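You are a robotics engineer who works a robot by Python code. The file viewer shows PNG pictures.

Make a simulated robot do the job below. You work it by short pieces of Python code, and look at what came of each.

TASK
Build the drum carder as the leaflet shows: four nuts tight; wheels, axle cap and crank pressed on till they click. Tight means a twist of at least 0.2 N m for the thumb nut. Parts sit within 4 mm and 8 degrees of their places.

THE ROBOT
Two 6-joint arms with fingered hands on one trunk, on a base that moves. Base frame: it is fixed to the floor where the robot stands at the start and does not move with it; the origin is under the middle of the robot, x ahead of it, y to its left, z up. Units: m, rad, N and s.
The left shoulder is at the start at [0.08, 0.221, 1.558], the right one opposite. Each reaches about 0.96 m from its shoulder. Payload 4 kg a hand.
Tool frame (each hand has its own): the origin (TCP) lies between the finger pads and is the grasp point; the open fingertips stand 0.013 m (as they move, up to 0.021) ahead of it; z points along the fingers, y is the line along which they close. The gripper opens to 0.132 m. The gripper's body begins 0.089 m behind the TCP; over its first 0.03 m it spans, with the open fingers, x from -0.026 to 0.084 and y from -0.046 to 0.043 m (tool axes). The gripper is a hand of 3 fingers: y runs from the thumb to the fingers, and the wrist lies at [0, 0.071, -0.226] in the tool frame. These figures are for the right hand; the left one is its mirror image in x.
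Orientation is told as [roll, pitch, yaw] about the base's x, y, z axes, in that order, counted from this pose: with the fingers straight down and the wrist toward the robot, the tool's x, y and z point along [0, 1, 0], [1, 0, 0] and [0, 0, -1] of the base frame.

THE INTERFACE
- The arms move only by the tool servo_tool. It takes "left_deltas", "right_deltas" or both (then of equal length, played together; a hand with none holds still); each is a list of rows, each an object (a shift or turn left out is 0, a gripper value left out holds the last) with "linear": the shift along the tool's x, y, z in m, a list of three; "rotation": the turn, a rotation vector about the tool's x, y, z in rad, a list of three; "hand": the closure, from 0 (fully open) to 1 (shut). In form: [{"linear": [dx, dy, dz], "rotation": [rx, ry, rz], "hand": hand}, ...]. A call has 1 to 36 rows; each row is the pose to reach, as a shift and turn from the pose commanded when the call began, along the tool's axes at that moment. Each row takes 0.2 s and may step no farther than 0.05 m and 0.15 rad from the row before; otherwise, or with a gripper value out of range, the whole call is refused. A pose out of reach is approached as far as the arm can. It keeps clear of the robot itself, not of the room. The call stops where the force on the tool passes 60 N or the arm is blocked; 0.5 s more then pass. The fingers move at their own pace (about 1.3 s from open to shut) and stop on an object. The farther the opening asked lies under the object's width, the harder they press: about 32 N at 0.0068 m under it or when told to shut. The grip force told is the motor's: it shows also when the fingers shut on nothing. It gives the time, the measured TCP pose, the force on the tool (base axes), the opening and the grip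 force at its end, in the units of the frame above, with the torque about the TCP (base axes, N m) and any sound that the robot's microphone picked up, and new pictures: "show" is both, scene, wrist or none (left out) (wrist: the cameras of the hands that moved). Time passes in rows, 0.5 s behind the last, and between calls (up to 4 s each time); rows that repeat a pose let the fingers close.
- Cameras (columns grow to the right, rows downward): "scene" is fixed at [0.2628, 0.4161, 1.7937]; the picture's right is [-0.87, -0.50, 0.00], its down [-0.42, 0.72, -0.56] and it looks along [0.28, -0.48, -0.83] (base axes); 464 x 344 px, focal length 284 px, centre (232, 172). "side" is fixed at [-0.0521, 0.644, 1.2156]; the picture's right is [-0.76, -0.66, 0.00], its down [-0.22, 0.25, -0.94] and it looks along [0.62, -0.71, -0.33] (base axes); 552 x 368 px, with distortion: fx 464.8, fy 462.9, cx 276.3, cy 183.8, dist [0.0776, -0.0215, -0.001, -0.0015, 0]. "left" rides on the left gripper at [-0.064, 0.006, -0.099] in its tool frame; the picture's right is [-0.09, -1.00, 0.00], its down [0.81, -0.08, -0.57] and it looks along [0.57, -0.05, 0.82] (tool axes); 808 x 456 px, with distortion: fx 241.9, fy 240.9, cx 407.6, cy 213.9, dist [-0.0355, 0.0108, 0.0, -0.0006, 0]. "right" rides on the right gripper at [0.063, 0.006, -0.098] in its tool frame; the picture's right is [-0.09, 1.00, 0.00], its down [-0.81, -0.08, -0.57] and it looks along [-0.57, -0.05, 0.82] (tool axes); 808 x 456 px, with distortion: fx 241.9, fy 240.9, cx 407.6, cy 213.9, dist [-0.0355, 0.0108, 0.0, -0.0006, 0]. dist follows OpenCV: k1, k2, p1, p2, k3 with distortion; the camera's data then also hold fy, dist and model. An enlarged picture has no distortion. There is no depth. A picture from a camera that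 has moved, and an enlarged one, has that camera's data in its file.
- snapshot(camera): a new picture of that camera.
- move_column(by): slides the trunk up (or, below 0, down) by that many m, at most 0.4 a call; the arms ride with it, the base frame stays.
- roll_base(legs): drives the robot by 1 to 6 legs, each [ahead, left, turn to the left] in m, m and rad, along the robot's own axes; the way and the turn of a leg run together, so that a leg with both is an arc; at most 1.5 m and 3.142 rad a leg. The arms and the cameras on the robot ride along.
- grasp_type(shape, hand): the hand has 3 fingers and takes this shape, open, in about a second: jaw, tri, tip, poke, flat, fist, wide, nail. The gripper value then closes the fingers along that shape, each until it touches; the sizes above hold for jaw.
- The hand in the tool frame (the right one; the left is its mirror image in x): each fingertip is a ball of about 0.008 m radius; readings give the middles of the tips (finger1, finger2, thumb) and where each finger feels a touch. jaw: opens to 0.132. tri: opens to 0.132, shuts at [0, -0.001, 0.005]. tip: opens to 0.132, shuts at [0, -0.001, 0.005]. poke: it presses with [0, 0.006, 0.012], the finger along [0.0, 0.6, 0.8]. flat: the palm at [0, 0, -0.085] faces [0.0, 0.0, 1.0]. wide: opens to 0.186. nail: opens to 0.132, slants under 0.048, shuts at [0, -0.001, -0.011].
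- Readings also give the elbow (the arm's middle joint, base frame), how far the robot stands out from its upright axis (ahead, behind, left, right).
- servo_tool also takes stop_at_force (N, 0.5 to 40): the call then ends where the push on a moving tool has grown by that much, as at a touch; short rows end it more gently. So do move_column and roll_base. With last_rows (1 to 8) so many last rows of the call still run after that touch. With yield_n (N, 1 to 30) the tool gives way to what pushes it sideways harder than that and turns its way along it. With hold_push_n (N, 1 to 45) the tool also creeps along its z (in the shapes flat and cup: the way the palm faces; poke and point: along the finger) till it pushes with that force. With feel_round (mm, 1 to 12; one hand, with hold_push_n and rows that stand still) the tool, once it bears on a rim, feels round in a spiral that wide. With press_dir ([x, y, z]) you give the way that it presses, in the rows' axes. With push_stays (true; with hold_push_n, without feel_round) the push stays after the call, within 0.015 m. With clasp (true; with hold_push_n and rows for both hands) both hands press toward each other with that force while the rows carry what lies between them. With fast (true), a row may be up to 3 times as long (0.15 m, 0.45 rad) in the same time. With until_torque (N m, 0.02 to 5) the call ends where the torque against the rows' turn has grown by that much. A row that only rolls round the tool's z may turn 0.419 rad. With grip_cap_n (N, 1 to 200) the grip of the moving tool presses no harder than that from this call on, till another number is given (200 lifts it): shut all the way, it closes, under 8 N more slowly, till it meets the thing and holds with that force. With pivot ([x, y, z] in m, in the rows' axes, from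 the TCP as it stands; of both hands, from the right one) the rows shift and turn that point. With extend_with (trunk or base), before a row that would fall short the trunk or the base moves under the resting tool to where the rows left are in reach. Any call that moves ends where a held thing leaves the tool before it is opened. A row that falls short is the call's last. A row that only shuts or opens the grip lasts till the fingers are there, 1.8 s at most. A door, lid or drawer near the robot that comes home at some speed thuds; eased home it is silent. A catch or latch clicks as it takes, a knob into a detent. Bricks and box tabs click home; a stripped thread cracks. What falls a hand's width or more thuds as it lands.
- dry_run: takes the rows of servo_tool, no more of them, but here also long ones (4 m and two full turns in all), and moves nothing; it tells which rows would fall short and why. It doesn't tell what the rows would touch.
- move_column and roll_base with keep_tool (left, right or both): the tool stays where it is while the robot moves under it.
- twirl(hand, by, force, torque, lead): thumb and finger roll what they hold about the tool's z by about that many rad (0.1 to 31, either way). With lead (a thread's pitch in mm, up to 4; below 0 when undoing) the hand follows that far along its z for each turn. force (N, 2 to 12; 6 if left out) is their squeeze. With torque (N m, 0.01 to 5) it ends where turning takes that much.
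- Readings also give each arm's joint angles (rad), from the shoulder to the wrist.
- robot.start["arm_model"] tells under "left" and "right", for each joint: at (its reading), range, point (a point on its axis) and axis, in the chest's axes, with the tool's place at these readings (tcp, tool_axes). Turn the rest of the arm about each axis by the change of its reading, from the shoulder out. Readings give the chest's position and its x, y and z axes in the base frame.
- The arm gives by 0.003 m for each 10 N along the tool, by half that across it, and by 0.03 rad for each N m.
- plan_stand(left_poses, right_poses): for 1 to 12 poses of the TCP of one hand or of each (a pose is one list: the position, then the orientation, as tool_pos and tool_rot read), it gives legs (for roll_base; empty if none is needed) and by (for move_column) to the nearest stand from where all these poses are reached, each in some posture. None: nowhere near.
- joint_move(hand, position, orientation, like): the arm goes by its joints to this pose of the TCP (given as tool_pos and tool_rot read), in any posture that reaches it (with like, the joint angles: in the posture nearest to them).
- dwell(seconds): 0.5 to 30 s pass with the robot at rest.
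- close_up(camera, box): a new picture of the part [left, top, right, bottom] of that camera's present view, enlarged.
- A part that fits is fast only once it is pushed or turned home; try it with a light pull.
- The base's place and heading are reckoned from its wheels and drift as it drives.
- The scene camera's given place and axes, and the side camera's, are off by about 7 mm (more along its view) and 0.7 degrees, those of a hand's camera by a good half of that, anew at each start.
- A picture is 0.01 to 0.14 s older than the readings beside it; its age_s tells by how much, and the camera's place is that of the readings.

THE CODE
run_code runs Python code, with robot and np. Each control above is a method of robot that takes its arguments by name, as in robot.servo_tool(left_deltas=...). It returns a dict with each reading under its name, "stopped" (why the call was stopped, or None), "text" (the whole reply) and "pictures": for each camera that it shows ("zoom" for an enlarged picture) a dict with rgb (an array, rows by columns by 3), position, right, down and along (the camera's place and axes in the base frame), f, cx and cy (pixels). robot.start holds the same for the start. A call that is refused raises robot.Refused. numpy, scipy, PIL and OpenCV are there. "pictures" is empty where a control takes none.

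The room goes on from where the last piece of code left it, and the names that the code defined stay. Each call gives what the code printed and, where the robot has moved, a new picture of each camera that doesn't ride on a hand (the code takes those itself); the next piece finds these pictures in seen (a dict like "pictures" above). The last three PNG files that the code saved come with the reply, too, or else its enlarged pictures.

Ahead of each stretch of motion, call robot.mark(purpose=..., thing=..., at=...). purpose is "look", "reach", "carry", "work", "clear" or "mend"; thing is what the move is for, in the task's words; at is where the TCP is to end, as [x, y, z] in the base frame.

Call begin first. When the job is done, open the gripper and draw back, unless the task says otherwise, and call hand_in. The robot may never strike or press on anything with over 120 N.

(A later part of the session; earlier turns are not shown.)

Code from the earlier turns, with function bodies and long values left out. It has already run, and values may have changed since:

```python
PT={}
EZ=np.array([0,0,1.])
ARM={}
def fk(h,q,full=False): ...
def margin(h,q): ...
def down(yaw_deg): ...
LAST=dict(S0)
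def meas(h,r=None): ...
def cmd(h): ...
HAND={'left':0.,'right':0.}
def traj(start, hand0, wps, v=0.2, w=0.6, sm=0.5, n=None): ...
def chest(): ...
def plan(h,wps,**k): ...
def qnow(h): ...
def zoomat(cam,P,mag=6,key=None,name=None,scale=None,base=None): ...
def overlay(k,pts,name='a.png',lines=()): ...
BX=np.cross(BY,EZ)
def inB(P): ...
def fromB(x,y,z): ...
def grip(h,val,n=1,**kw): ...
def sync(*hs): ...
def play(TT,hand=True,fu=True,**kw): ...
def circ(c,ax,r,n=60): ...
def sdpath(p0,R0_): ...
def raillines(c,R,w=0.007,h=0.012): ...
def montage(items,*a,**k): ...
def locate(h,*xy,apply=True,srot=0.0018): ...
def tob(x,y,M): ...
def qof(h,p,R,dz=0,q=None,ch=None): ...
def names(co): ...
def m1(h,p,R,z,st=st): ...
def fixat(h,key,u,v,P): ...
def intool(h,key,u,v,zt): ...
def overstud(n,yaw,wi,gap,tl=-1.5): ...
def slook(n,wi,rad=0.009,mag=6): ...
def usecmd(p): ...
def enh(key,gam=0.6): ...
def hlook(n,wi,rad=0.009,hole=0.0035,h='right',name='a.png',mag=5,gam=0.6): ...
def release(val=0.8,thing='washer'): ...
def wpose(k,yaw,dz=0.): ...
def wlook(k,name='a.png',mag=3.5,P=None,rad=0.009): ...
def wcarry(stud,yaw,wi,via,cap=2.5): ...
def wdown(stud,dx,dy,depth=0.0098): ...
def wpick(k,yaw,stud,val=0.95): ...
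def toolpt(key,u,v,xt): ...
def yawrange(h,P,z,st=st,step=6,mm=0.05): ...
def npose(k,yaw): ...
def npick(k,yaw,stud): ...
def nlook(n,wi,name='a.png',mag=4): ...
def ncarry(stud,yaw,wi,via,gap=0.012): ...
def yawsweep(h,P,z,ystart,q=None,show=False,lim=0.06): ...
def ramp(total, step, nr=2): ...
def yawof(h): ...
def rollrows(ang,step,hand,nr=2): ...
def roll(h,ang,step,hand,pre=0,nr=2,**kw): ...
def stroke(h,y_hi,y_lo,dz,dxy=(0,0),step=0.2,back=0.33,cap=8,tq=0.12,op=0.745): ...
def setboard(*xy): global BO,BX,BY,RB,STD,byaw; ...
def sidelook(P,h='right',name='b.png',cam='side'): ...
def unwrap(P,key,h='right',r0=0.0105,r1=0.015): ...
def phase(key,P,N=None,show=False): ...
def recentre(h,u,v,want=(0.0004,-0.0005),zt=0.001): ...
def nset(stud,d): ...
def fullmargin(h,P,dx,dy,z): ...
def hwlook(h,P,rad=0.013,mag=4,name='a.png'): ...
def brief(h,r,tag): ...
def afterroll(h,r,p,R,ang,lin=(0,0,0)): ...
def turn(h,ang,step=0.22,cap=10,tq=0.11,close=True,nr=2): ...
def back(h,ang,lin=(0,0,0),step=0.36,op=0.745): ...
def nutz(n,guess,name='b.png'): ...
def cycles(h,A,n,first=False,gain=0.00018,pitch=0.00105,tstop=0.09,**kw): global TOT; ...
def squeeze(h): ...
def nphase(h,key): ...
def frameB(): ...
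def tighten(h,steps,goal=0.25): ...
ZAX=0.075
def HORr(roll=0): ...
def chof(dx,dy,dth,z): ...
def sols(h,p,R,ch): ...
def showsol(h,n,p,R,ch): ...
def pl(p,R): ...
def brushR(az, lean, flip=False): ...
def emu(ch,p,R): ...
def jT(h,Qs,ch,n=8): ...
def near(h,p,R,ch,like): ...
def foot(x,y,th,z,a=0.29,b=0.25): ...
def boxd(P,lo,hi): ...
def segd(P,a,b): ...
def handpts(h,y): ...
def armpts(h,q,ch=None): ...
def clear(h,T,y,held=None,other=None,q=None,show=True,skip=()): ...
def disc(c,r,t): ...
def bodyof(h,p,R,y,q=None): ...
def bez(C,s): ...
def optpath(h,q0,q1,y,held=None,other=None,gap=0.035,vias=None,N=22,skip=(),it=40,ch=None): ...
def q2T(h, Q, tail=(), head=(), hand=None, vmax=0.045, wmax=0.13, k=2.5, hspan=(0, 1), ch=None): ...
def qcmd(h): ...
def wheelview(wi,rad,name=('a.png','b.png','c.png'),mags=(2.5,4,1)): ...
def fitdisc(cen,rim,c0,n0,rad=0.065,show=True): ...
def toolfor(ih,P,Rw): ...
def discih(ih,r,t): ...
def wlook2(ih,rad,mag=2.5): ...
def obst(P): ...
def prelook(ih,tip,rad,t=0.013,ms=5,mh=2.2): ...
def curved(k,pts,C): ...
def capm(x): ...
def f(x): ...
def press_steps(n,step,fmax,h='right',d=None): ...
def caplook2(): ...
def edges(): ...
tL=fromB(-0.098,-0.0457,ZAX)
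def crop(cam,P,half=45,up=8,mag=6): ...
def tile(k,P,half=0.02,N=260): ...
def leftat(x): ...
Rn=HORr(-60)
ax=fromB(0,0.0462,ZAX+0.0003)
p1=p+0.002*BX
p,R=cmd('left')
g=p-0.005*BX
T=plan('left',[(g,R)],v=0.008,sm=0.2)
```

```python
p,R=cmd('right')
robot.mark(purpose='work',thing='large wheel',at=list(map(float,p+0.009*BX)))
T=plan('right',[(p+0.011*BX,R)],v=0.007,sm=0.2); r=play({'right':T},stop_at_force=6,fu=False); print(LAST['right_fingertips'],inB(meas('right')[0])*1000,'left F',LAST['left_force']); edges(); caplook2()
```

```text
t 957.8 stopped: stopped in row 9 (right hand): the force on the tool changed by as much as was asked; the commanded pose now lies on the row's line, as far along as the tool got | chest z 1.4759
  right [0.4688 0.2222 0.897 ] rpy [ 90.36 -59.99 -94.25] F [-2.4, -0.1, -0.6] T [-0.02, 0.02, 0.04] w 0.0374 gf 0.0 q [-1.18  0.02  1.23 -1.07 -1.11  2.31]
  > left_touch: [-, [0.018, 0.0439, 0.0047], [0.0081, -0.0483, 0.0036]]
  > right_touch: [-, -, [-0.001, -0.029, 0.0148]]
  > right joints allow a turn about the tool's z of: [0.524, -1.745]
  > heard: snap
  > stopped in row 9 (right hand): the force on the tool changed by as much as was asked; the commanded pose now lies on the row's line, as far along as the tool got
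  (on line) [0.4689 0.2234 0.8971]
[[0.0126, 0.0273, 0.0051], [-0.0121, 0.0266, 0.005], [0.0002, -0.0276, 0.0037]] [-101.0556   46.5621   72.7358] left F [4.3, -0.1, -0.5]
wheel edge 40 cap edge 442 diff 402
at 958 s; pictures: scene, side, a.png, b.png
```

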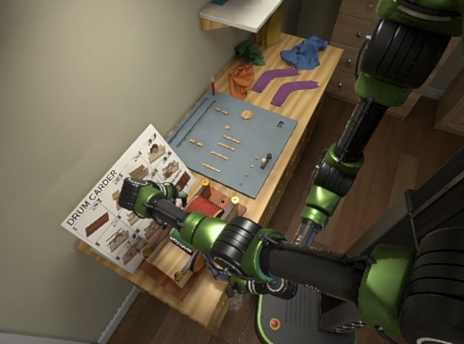

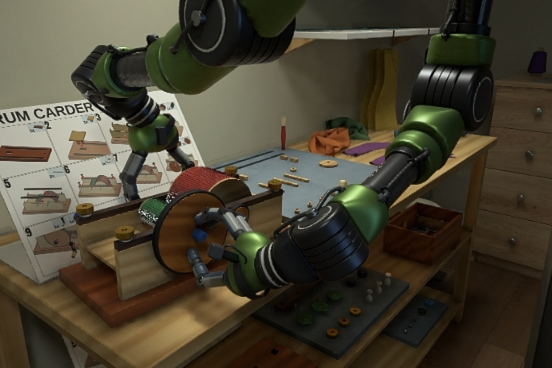

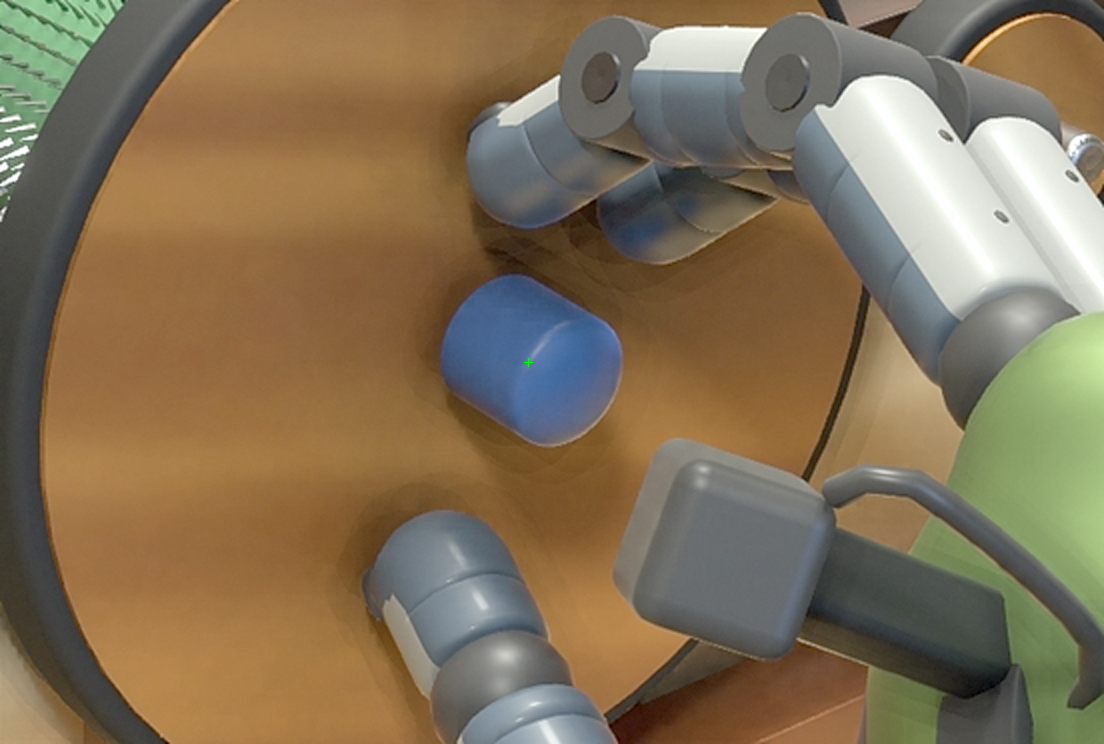

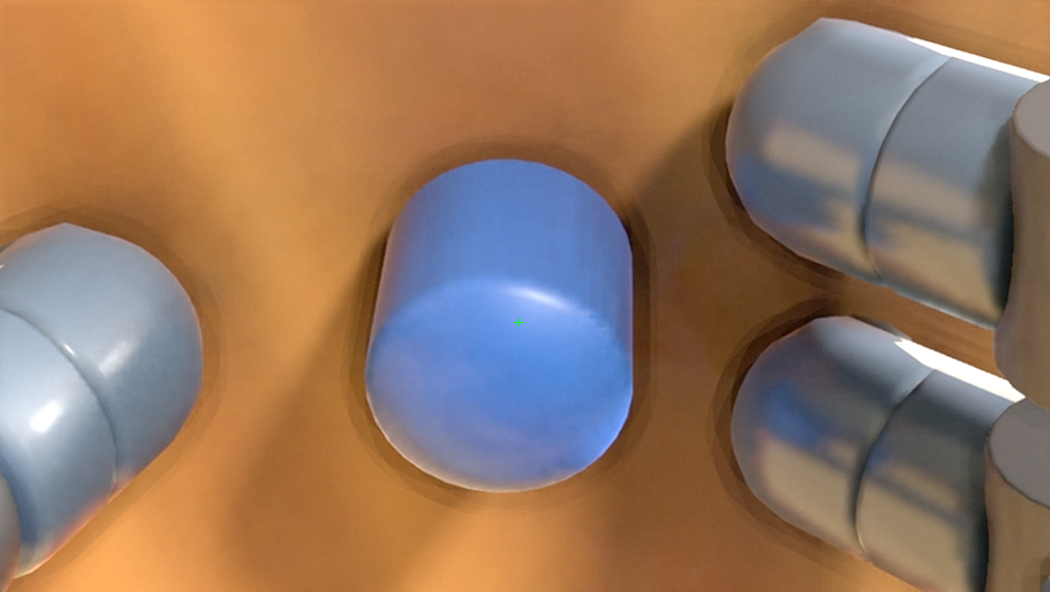

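```python
p,R=cmd('right'); Rn=HORr(-60)
ax=fromB(0,0.0462,ZAX+0.0003); nail=np.array([0,-0.0185,0])
g=ax+BX*(-0.1275)-Rn@nail
robot.mark(purpose='work',thing='axle cap',at=list(map(float,g+0.012*BX)))
T=plan('right',[(p-0.019*BX,Rn,0.72),(p-0.0265*BX+Rn@np.array([0,0.008,0]),Rn,0.75),(g,Rn,0.88)],v=0.05,sm=0.3)
for t in T:
    y=0.0745-(0.0745-0.008)*t[2]; print((inB(t[0]+t[1]@np.array([0,-y-0.001,0.0045]))*1000).round(1),end=' ')
r=play({'right':T}); print(LAST['right_fingertips'],inB(meas('right')[0])*1000,'left F',LAST['left_force']); edges(); caplook2()
```

```text
[-99.7  61.6  48.9] [-108.8   61.6   48.9] [-117.2   60.    51.7] [-122.2   55.1   60.1] [-123.    48.1   72.1] [-123.    45.4   76.6] t 959.7 stopped: None | chest z 1.4759
  right [0.4415 0.2143 0.9157] rpy [ 90.47 -59.99 -94.37] F [-1.6, 0.5, 0.2] T [0.0, -0.02, 0.04] w 0.0185 gf 6.1 q [-1.26 -0.03  1.34 -1.04 -1.2   2.29]
  > left_touch: [-, [0.02, 0.0436, 0.0047], [0.0087, -0.048, 0.0027]]
  > right joints allow a turn about the tool's z of: [0.524, -1.571]
[[0.0117, 0.0163, 0.0047], [-0.0116, 0.0172, 0.0043], [0.0001, -0.0156, 0.003]] [-127.7795   36.809    91.4358] left F [1.8, 0.6, 0.3]
wheel edge 44 cap edge 444 diff 400
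at 960 s; pictures: scene, side, a.png, b.png
```

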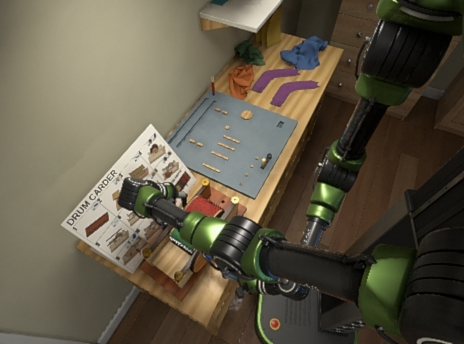

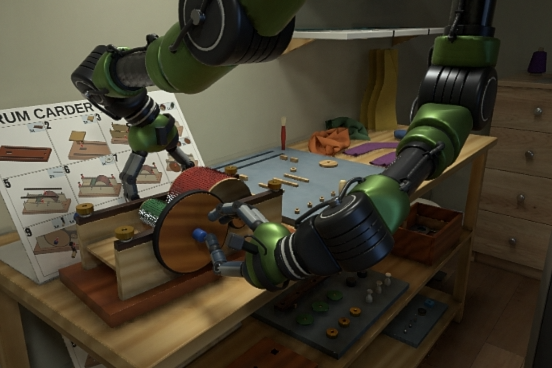

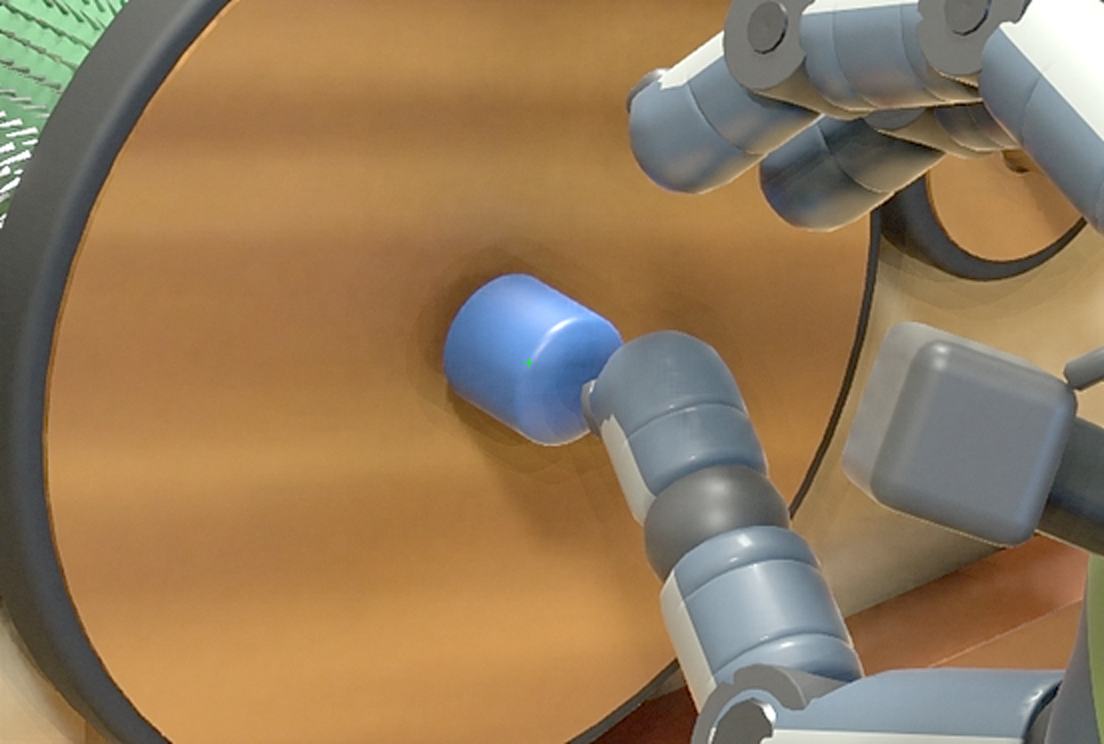

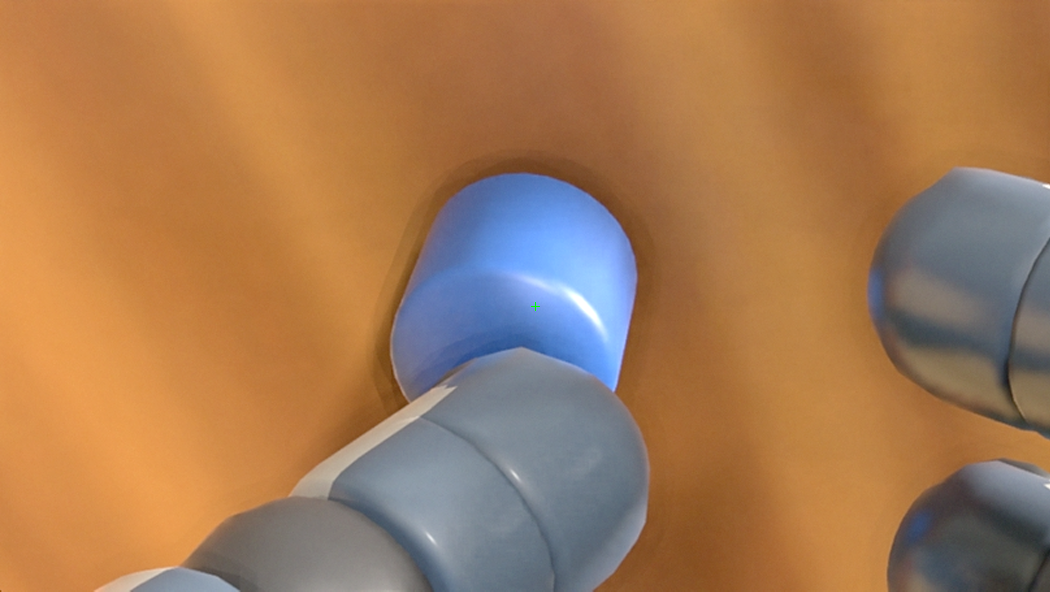

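```python
p,R=cmd('right')
robot.mark(purpose='work',thing='axle cap',at=list(map(float,p+0.012*BX)))
T=plan('right',[(p+0.004*BX,R,None,0.015),(p+0.015*BX,R,None,0.006)],sm=0.2); r=play({'right':T},stop_at_force=6,fu=False,grip_cap_n=20); print(LAST['right_fingertips'],inB(meas('right')[0])*1000,'left F',LAST['left_force']); edges(); caplook2()
```

```text
t 962.4 stopped: stopped in row 11 (right hand): the force on the tool changed by as much as was asked; the commanded pose now lies on the row's line, as far along as the tool got | chest z 1.476
  right [0.4511 0.2139 0.915 ] rpy [ 90.24 -59.82 -94.03] F [-2.0, 0.3, 0.5] T [-0.01, 0.01, 0.02] w 0.0153 gf 0.0 q [-1.23 -0.03  1.34 -1.04 -1.18  2.27]
  > left_touch: [-, [0.018, 0.0435, 0.0057], [0.0079, -0.0483, 0.0039]]
  > right_touch: [-, -, [0.001, -0.0185, 0.0147]]
  > right joints allow a turn about the tool's z of: [0.524, -1.571]
  > stopped in row 11 (right hand): the force on the tool changed by as much as was asked; the commanded pose now lies on the row's line, as far along as the tool got
  (on line) [0.4511 0.2137 0.9156]
[[0.0118, 0.0162, 0.0054], [-0.0126, 0.0163, 0.005], [0.0, -0.0175, 0.0037]] [-118.1802   37.132    90.7358] left F [3.3, -1.2, -0.3]
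wheel edge 28 cap edge 418 diff 390
at 962 s; pictures: scene, side, a.png, b.png
```

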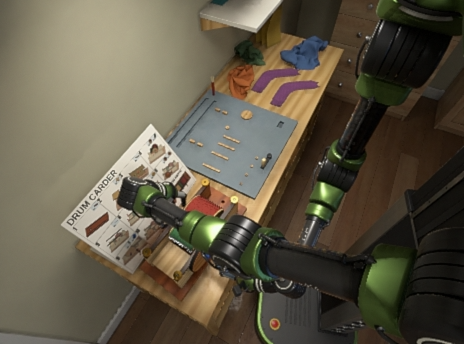

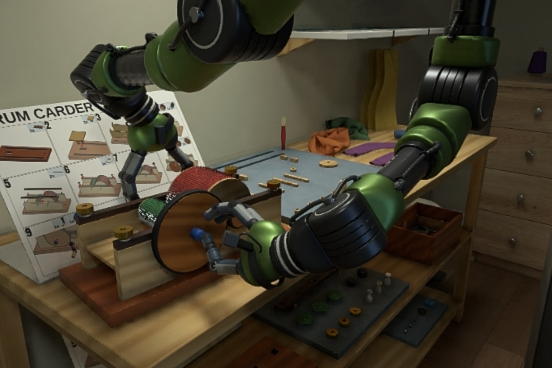

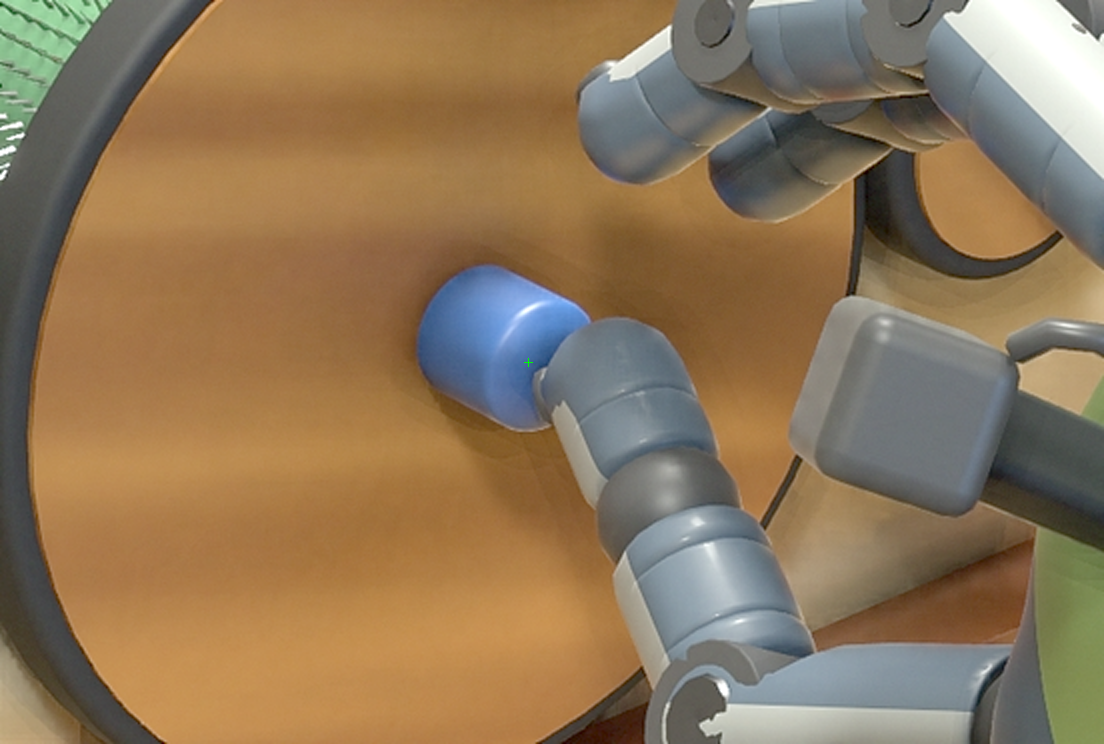

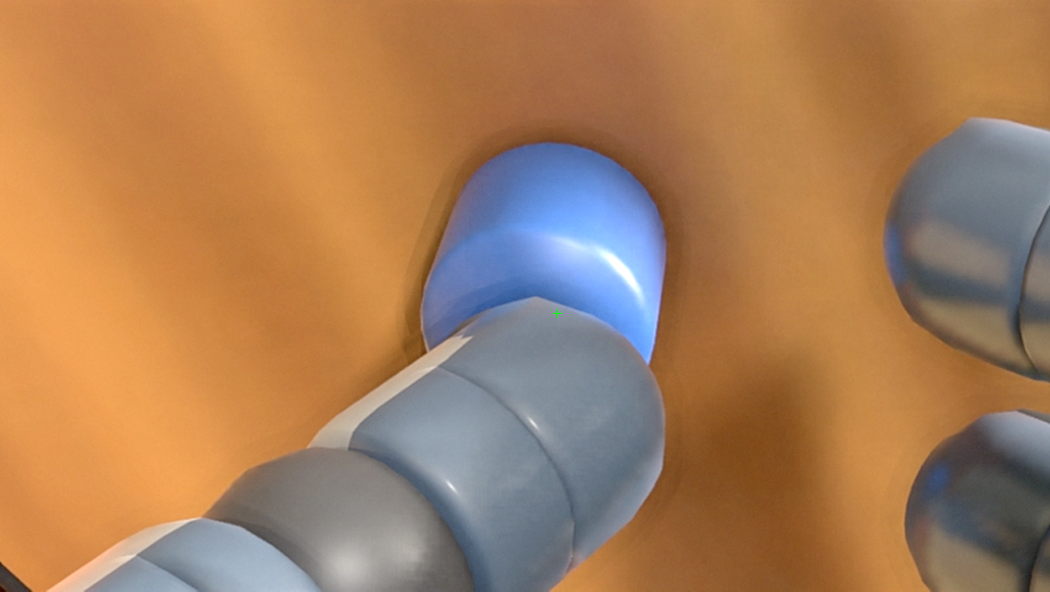

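```python
def squeeze(n,dl,dr,fmax):
    for i in range(n):
        pl,Rl=cmd('left'); pr,Rr=cmd('right')
        TLx=[(pl-dl*s*BX,Rl,HAND['left']) for s in(0.5,1)]; TRx=[(pr+dr*s*BX,Rr,HAND['right']) for s in(0.5,1)]
        r=play({'left':TLx,'right':TRx},fu=False); F=-np.array(LAST['right_force'])@BX
        print('   step',i,'right push',round(F,1),'left',round(np.array(LAST['left_force'])@BX,1),'B',(inB(meas('right')[0])[0]*1000).round(1),(inB(meas('left')[0])[0]*1000).round(1)); 
        if 'heard' in r['text'] or F>fmax: break
    return r
robot.mark(purpose='work',thing='axle cap',at=list(map(float,cmd('right')[0]+0.002*BX)))
r=squeeze(3,0.002,0.001,9.5); edges(); caplook2()
```

```text
t 963.1 stopped: None | chest z 1.4759
  left [0.6517 0.1622 0.9045] rpy [ 4.35  0.74 78.15] F [5.4, -0.4, -0.9] T [-0.02, -0.03, -0.14] w 0.075 gf 0.0 q [-0.4   0.72  0.69  0.69 -1.61  1.4 ]
  right [0.451 0.214 0.915] rpy [ 90.3  -59.93 -94.2 ] F [-3.6, 0.0, -0.3] T [0.01, 0.06, 0.03] w 0.0153 gf 0.0 q [-1.23 -0.03  1.34 -1.04 -1.18  2.27]
  > left_touch: [-, [0.0165, 0.0447, 0.0057], [0.0075, -0.0483, 0.0023]]
  > right_touch: [-, -, [0.0003, -0.0193, 0.0146]]
  > left joints allow a turn about the tool's z of: [0.349, -1.396]
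  > right joints allow a turn about the tool's z of: [0.524, -1.571]
   step 0 right push 3.6 left 5.4 B -118.3 85.5
t 963.9 stopped: None | chest z 1.4759
  left [0.6513 0.1618 0.9047] rpy [ 4.24  0.74 78.15] F [6.9, -0.1, -1.1] T [-0.03, -0.06, -0.15] w 0.0737 gf 0.1 q [-0.41  0.72  0.71  0.69 -1.62  1.4 ]
  right [0.4517 0.2128 0.9146] rpy [ 90.18 -59.93 -93.8 ] F [-5.4, 0.5, -0.6] T [0.05, 0.12, 0.05] w 0.0163 gf 0.1 q [-1.23 -0.03  1.34 -1.04 -1.18  2.27]
  > left_touch: [-, [0.017, 0.0458, 0.005], [0.0073, -0.0464, 0.0036]]
  > right_touch: [-, -, [0.0013, -0.0181, 0.0145]]
  > left joints allow a turn about the tool's z of: [0.349, -1.396]
  > right joints allow a turn about the tool's z of: [0.524, -1.571]
  (resynced)
   step 1 right push 5.4 left 6.9 B -117.5 85.1
t 965.0 stopped: None | chest z 1.4759
  left [0.6507 0.162  0.9069] rpy [ 4.01  0.8  78.09] F [12.2, -2.5, -1.1] T [-0.03, -0.03, -0.2] w 0.0763 gf 0.0 q [-0.41  0.7   0.74  0.69 -1.63  1.4 ]
  right [0.4518 0.2132 0.9148] rpy [ 89.73 -59.93 -93.57] F [-10.6, 1.2, 0.7] T [0.02, 0.2, 0.11] w 0.0158 gf 0.1 q [-1.23 -0.03  1.34 -1.03 -1.17  2.27]
  > left_touch: [-, [0.0168, 0.0439, 0.006], [0.0068, -0.0482, 0.0032]]
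  > right_touch: [-, -, [-0.0008, -0.0178, 0.0143]]
  > left joints allow a turn about the tool's z of: [0.349, -1.396]
  > right joints allow a turn about the tool's z of: [0.524, -1.571]
  > heard: snap
   step 2 right push 10.7 left 12.3 B -117.4 84.5
wheel edge 34 cap edge 420 diff 386
at 965 s; pictures: scene, side, a.png, b.png
```

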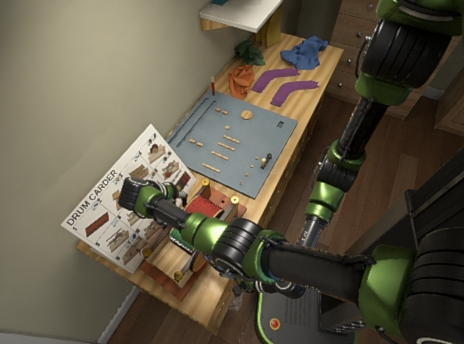

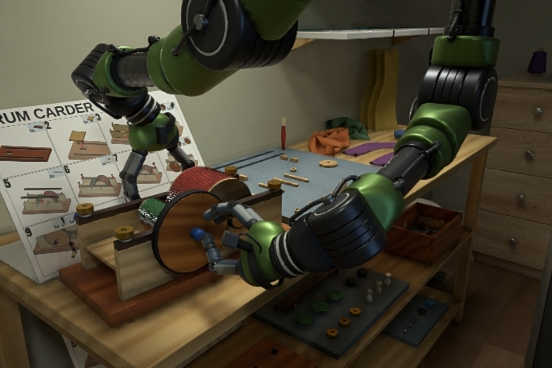

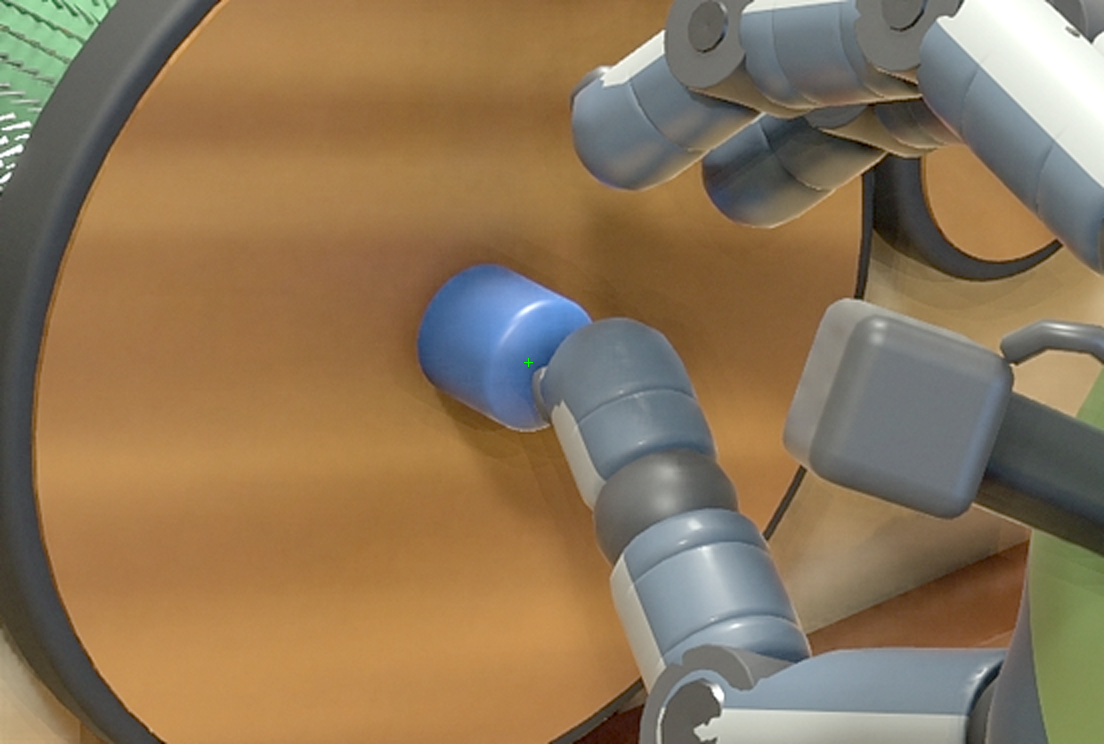

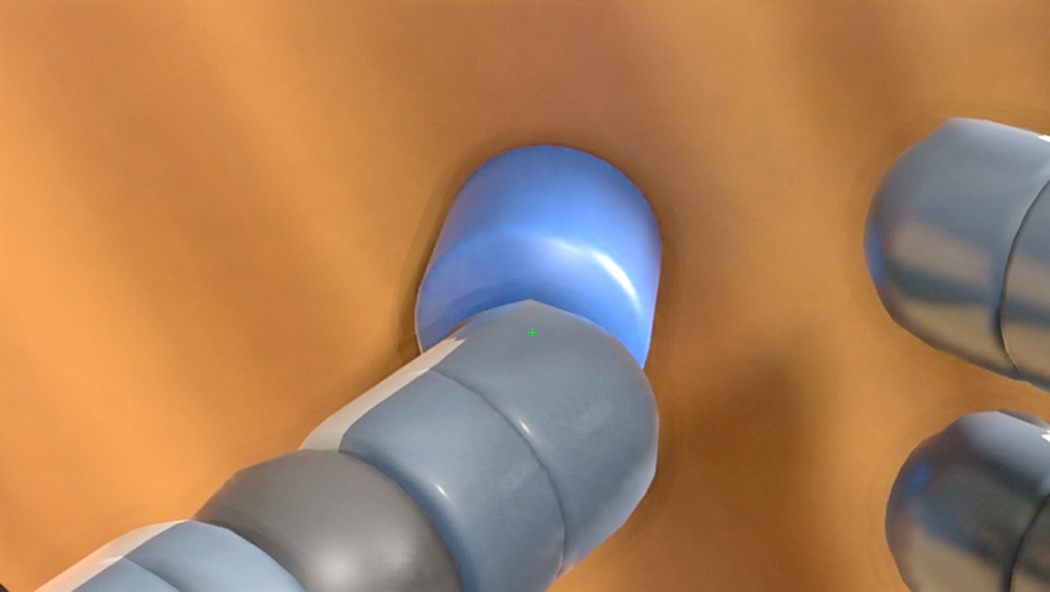

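```python
pl,Rl=cmd('left'); pr,Rr=cmd('right'); Rn=HORr(-60)
ax=fromB(0,0.0462,ZAX+0.0003); c0=ax-Rn@np.array([0,0.003,0])
g=c0+BX*(-0.1045)
robot.mark(purpose='work',thing='axle cap',at=list(map(float,g)))
TLx=[(pl+d*BX,Rl,HAND['left']) for d in(0.003,0.006,0.009,0.011,0.012)]
TRx=[(pr-d*BX,Rr,0.88) for d in(0.0015,0.0035,0.006)]
TRx+=traj(TRx[-1][:2],0.88,[(pr-0.011*BX,Rn,0.86),(c0+BX*(-0.124),Rn,0.76),(g,Rn,0.80)],v=0.045,sm=0.3)
for t in TRx:
    y=0.0745-(0.0745-0.008)*t[2]; print((inB(t[0]+t[1]@np.array([0,-y-0.001,0.0045]))*1000).round(1),end=' ')
r=play({'left':TLx,'right':TRx},fu=False); sync('left'); print(LAST['right_fingertips'],inB(meas('right')[0])*1000,inB(meas('left')[0])*1000); edges(); caplook2()
```

```text
[-112.2   45.4   76.6] [-114.2   45.4   76.6] [-116.7   45.4   76.6] [-118.9   46.    75.7] [-121.1   49.4   69.7] [-120.3   54.9   60.3] [-117.6   59.2   52.8] [-110.4   59.6   52.2] [-102.8   59.    53.1] [-100.    58.8   53.4] t 967.5 stopped: None | chest z 1.4759
  left [0.6581 0.1627 0.9042] rpy [ 4.47  0.74 78.38] F [0.1, 0.2, -0.4] T [-0.01, 0.0, -0.01] w 0.0746 gf 0.0 q [-0.41  0.76  0.62  0.69 -1.59  1.38]
  right [0.4658 0.2231 0.8977] rpy [ 90.58 -60.05 -94.37] F [0.4, 0.1, 0.1] T [-0.01, 0.0, 0.02] w 0.0258 gf 0.0 q [-1.19  0.02  1.23 -1.07 -1.11  2.31]
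  > left joints allow a turn about the tool's z of: [0.175, -1.396]
  > right joints allow a turn about the tool's z of: [0.524, -1.745]
[[0.0119, 0.0217, 0.005], [-0.0129, 0.0217, 0.0053], [0.0009, -0.0226, 0.0045]] [-104.1076   47.2657   73.4358] [91.8514  0.2713 79.9358]
wheel edge 24 cap edge 412 diff 388
at 968 s; pictures: scene, side, a.png, b.png
```

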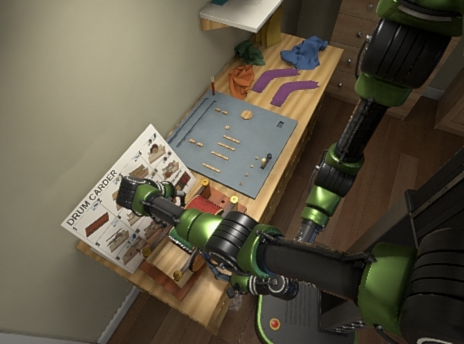

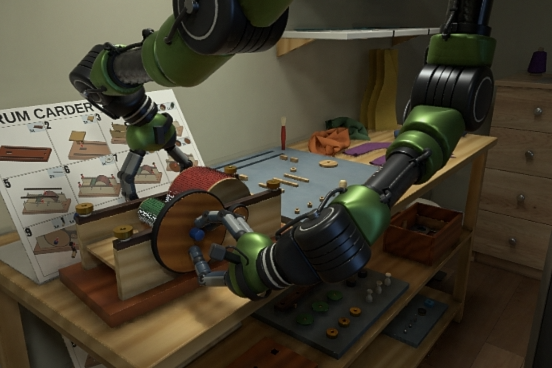

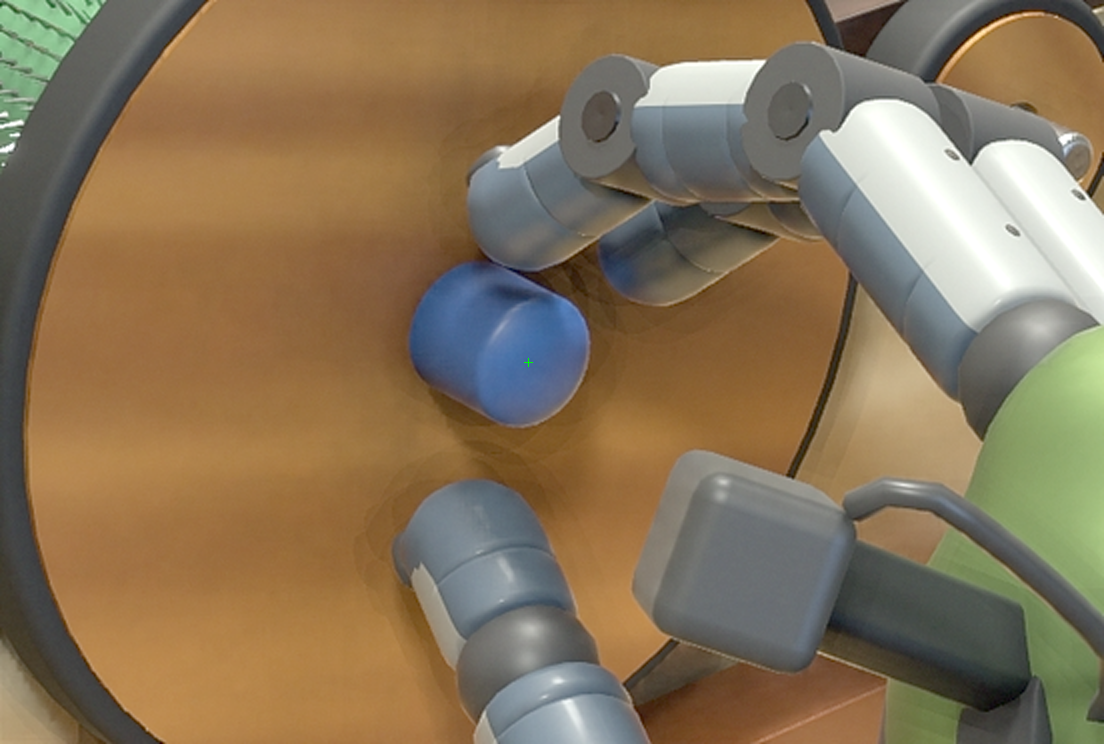

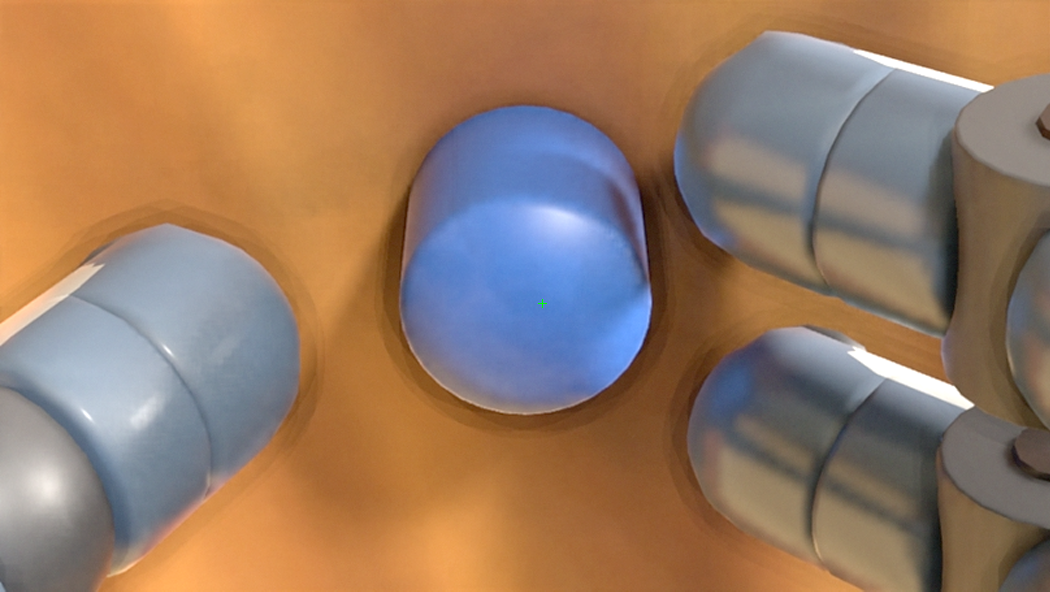

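```python
p,R=cmd('right'); g=p+0.002*BX+R@np.array([0,-0.001,0])
robot.mark(purpose='work',thing='axle cap',at=list(map(float,g-0.005*BX)))
r=play({'right':[(g,R,0.83)]},grip_cap_n=5); r=grip('right',1.0); edges()
p,R=cmd('right')
T=plan('right',[(p-0.0055*BX,R)],v=0.008,sm=0.2); r=play({'right':T+[T[-1]]*2},fu=False,stop_at_force=3); print(LAST['right_fingertips']); edges(); caplook2()
```

```text
t 968.2 stopped: None | chest z 1.4759
  right [0.4688 0.2245 0.8962] rpy [ 90.58 -60.05 -94.37] F [-0.3, -0.4, 0.7] T [0.01, 0.02, 0.0] w 0.0234 gf 0.1 q [-1.19  0.02  1.22 -1.07 -1.1   2.31]
  > right joints allow a turn about the tool's z of: [0.524, -1.571]
t 969.7 stopped: None | chest z 1.476
  right [0.4687 0.2245 0.8967] rpy [ 90.53 -59.93 -94.43] F [-0.2, 0.0, 2.1] T [0.02, -0.02, -0.01] w 0.0076 gf 4.8 q [-1.19  0.02  1.22 -1.07 -1.1   2.31]
  > left_mean force: [-0.07, 0.06, -0.11]
  > right_mean force: [0.27, -0.2, 1.12]
  > right_touch: [[0.0083, 0.0092, 0.0043], [-0.0069, 0.0076, 0.0054], [0.0007, -0.0062, 0.0046]]
  > right joints allow a turn about the tool's z of: [0.524, -1.571]
  tips [[0.0118, 0.0143, 0.0065], [-0.0122, 0.0123, 0.0063], [0.0001, -0.0134, 0.005]]
wheel edge 22 cap edge 410 diff 388
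t 971.5 stopped: None | chest z 1.4759
  right [0.4639 0.2235 0.8954] rpy [ 90.53 -59.87 -94.25] F [0.5, -0.5, 2.2] T [0.04, -0.03, -0.03] w 0.0067 gf 5.5 q [-1.2   0.02  1.22 -1.07 -1.12  2.32]
  > left_mean force: [-0.3, 0.42, 0.05]
  > right_mean force: [2.21, -0.62, 2.86]
  > right_touch: [[0.0086, 0.0102, 0.0074], [-0.0058, 0.0077, 0.0079], [0.0004, -0.005, 0.0071]]
  > right joints allow a turn about the tool's z of: [0.524, -1.571]
[[0.0118, 0.0143, 0.0065], [-0.012, 0.0112, 0.0047], [0.0, -0.012, 0.0042]]
wheel edge 30 cap edge 416 diff 386
at 972 s; pictures: scene, side, a.png, b.png
```

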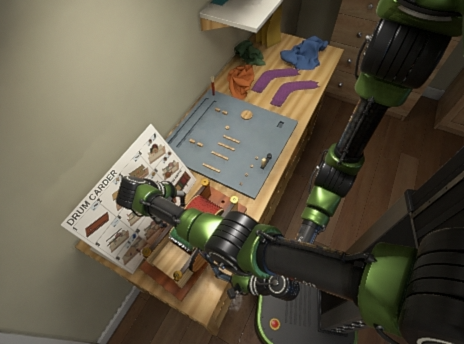

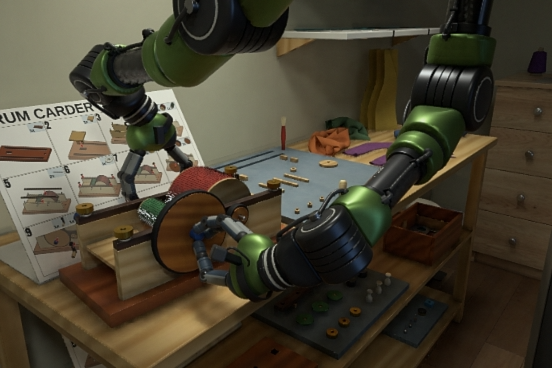

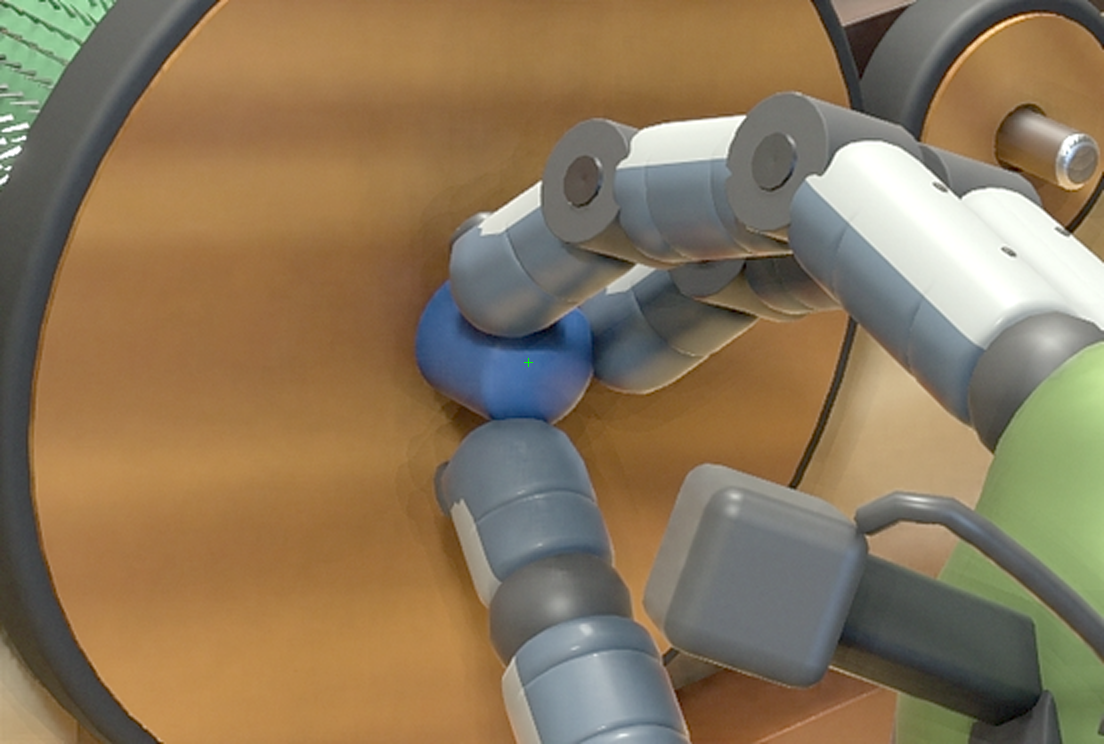

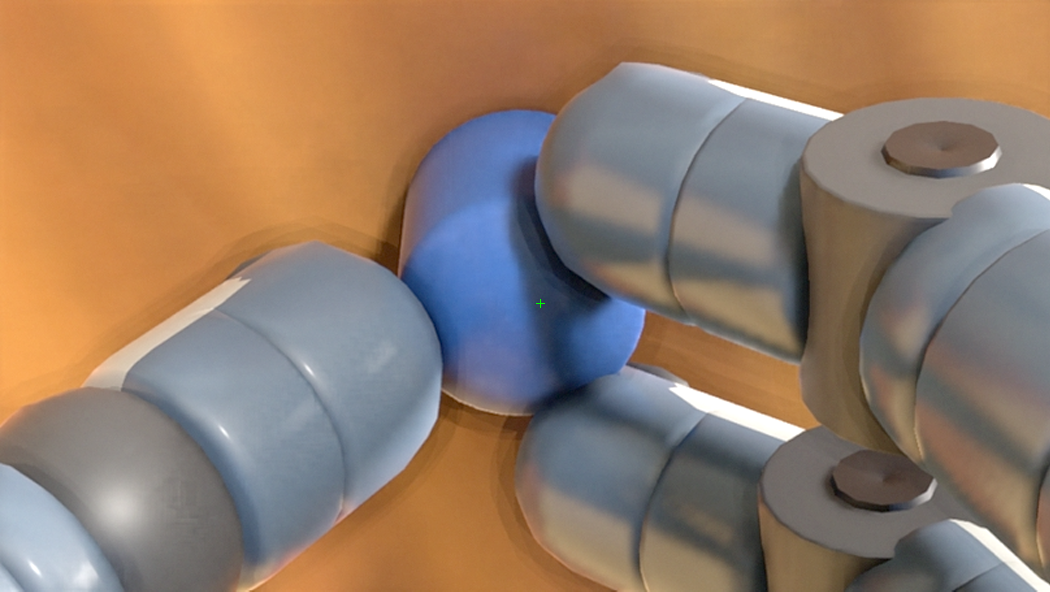

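```python
ch=chest(); hub=PT['crankhub']; print(hub,{k:v for k,v in PT.items() if 'crank' in k or 'knob' in k})
print(ARM['right']['lo'],ARM['right']['hi'])
for psi in [150,165,180,190,200,210]:
    q=near('right',np.array([hub[0],hub[1],0.834]),down(psi),ch,[0.8,-0.43,1.92,0.36,-0.88,2.56]); print('pick',psi,q.round(2),margin('right',q).min().round(2),'elbow',(ch[1]@fk('right',q,True)[3][2]+ch[0]).round(3))
for psi in [0,-15,-30]:
    for like in ([0,0,1.5,0,-1,0],[-0.5,0,1.5,0.5,-1,0]):
        try:
            q=near('right',np.array([hub[0],hub[1],0.834]),down(psi),ch,like); print('pick',psi,q.round(2),margin('right',q).min().round(2))
        except AssertionError as e: print('no',psi)
for ro in [-60,-45,-35,-30,-25,-20]:
  for d in (0.0,0.05):
    q=near('right',tL-(0.003+d)*BX,HORr(ro),ch,qnow('right')); print('place',ro,d,q.round(2),margin('right',q).min().round(2))
zoomat('side',hub+[0,0.025,0.01],mag=6,key='sw',scale=2); enh('sw',0.7); overlay('sw',{'h':hub},'a.png',[circ(hub,EZ,0.011)])
zoomat('scene',hub+[0,0.025,0.01],mag=6,key='cw',scale=2); enh('cw',0.7); overlay('cw',{'h':hub},'b.png',[circ(hub,EZ,0.011)])
zoomat('side',np.array([0.73,0.32,0.87]),mag=3,key='lf',scale=2); enh('lf',0.8); overlay('lf',{},'c.png')
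```

```text
[ 0.4953 -0.2768  0.8337] {'crankhub': array([ 0.4953, -0.2768,  0.8337]), 'crankknob': array([ 0.4959, -0.2191,  0.8728])}
[-1.8675 -1.1519  0.0349 -2.8623 -2.0071 -3.002 ] [1.8675 2.1642 2.5656 2.8623 2.0071 3.002 ]
pick 150 [ 0.76 -0.42  1.93 -0.11 -0.82  3.32] -0.32 elbow [ 0.121 -0.111  1.118]
pick 165 [ 0.84 -0.41  1.93  0.19 -0.83  2.85] 0.15 elbow [ 0.126 -0.102  1.118]
pick 180 [ 0.91 -0.4   1.91  0.43 -0.94  2.44] 0.57 elbow [ 0.136 -0.098  1.116]
pick 190 [ 0.96 -0.38  1.9   0.54 -1.05  2.21] 0.67 elbow [ 0.144 -0.098  1.113]
pick 200 [ 0.99 -0.35  1.88  0.62 -1.17  2.02] 0.68 elbow [ 0.154 -0.101  1.111]
pick 210 [ 1.01 -0.32  1.86  0.66 -1.3   1.86] 0.7 elbow [ 0.163 -0.105  1.109]
pick 0 [ 0.71 -0.06  1.62 -0.27 -2.21 -0.44] -0.21
pick 0 [ 0.71 -0.06  1.62 -0.27 -2.21 -0.44] -0.21
pick -15 [ 0.76 -0.05  1.61 -0.11 -2.25 -0.17] -0.25
pick -15 [ 0.76 -0.05  1.61 -0.11 -2.25 -0.17] -0.25
pick -30 [ 0.81 -0.04  1.61  0.07 -2.26  0.1 ] -0.25
pick -30 [ 0.81 -0.04  1.61  0.07 -2.26  0.1 ] -0.25
place -60 0.0 [-1.19 -0.23  1.48 -1.06 -1.11  2.3 ] 0.68
place -60 0.05 [-1.37 -0.21  1.47 -1.03 -1.26  2.39] 0.5
place -45 0.0 [-1.19 -0.25  1.47 -1.23 -0.99  2.62] 0.38
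place -45 0.05 [-1.38 -0.23  1.45 -1.19 -1.16  2.69] 0.31
place -35 0.0 [-1.19 -0.26  1.44 -1.37 -0.94  2.86] 0.14
place -35 0.05 [-1.39 -0.24  1.43 -1.32 -1.12  2.91] 0.09
place -30 0.0 [-1.19 -0.26  1.43 -1.45 -0.93  2.99] 0.01
place -30 0.05 [-1.4  -0.24  1.41 -1.39 -1.11  3.02] -0.02
place -25 0.0 [-1.19 -0.26  1.41 -1.54 -0.92  3.12] -0.12
place -25 0.05 [-1.4  -0.24  1.39 -1.46 -1.11  3.14] -0.13
place -20 0.0 [-1.19 -0.26  1.39 -1.62 -0.92  3.26] -0.26
place -20 0.05 [-1.4  -0.24  1.37 -1.53 -1.11  3.25] -0.25
at 972 s; pictures: a.png, b.png, c.png
```

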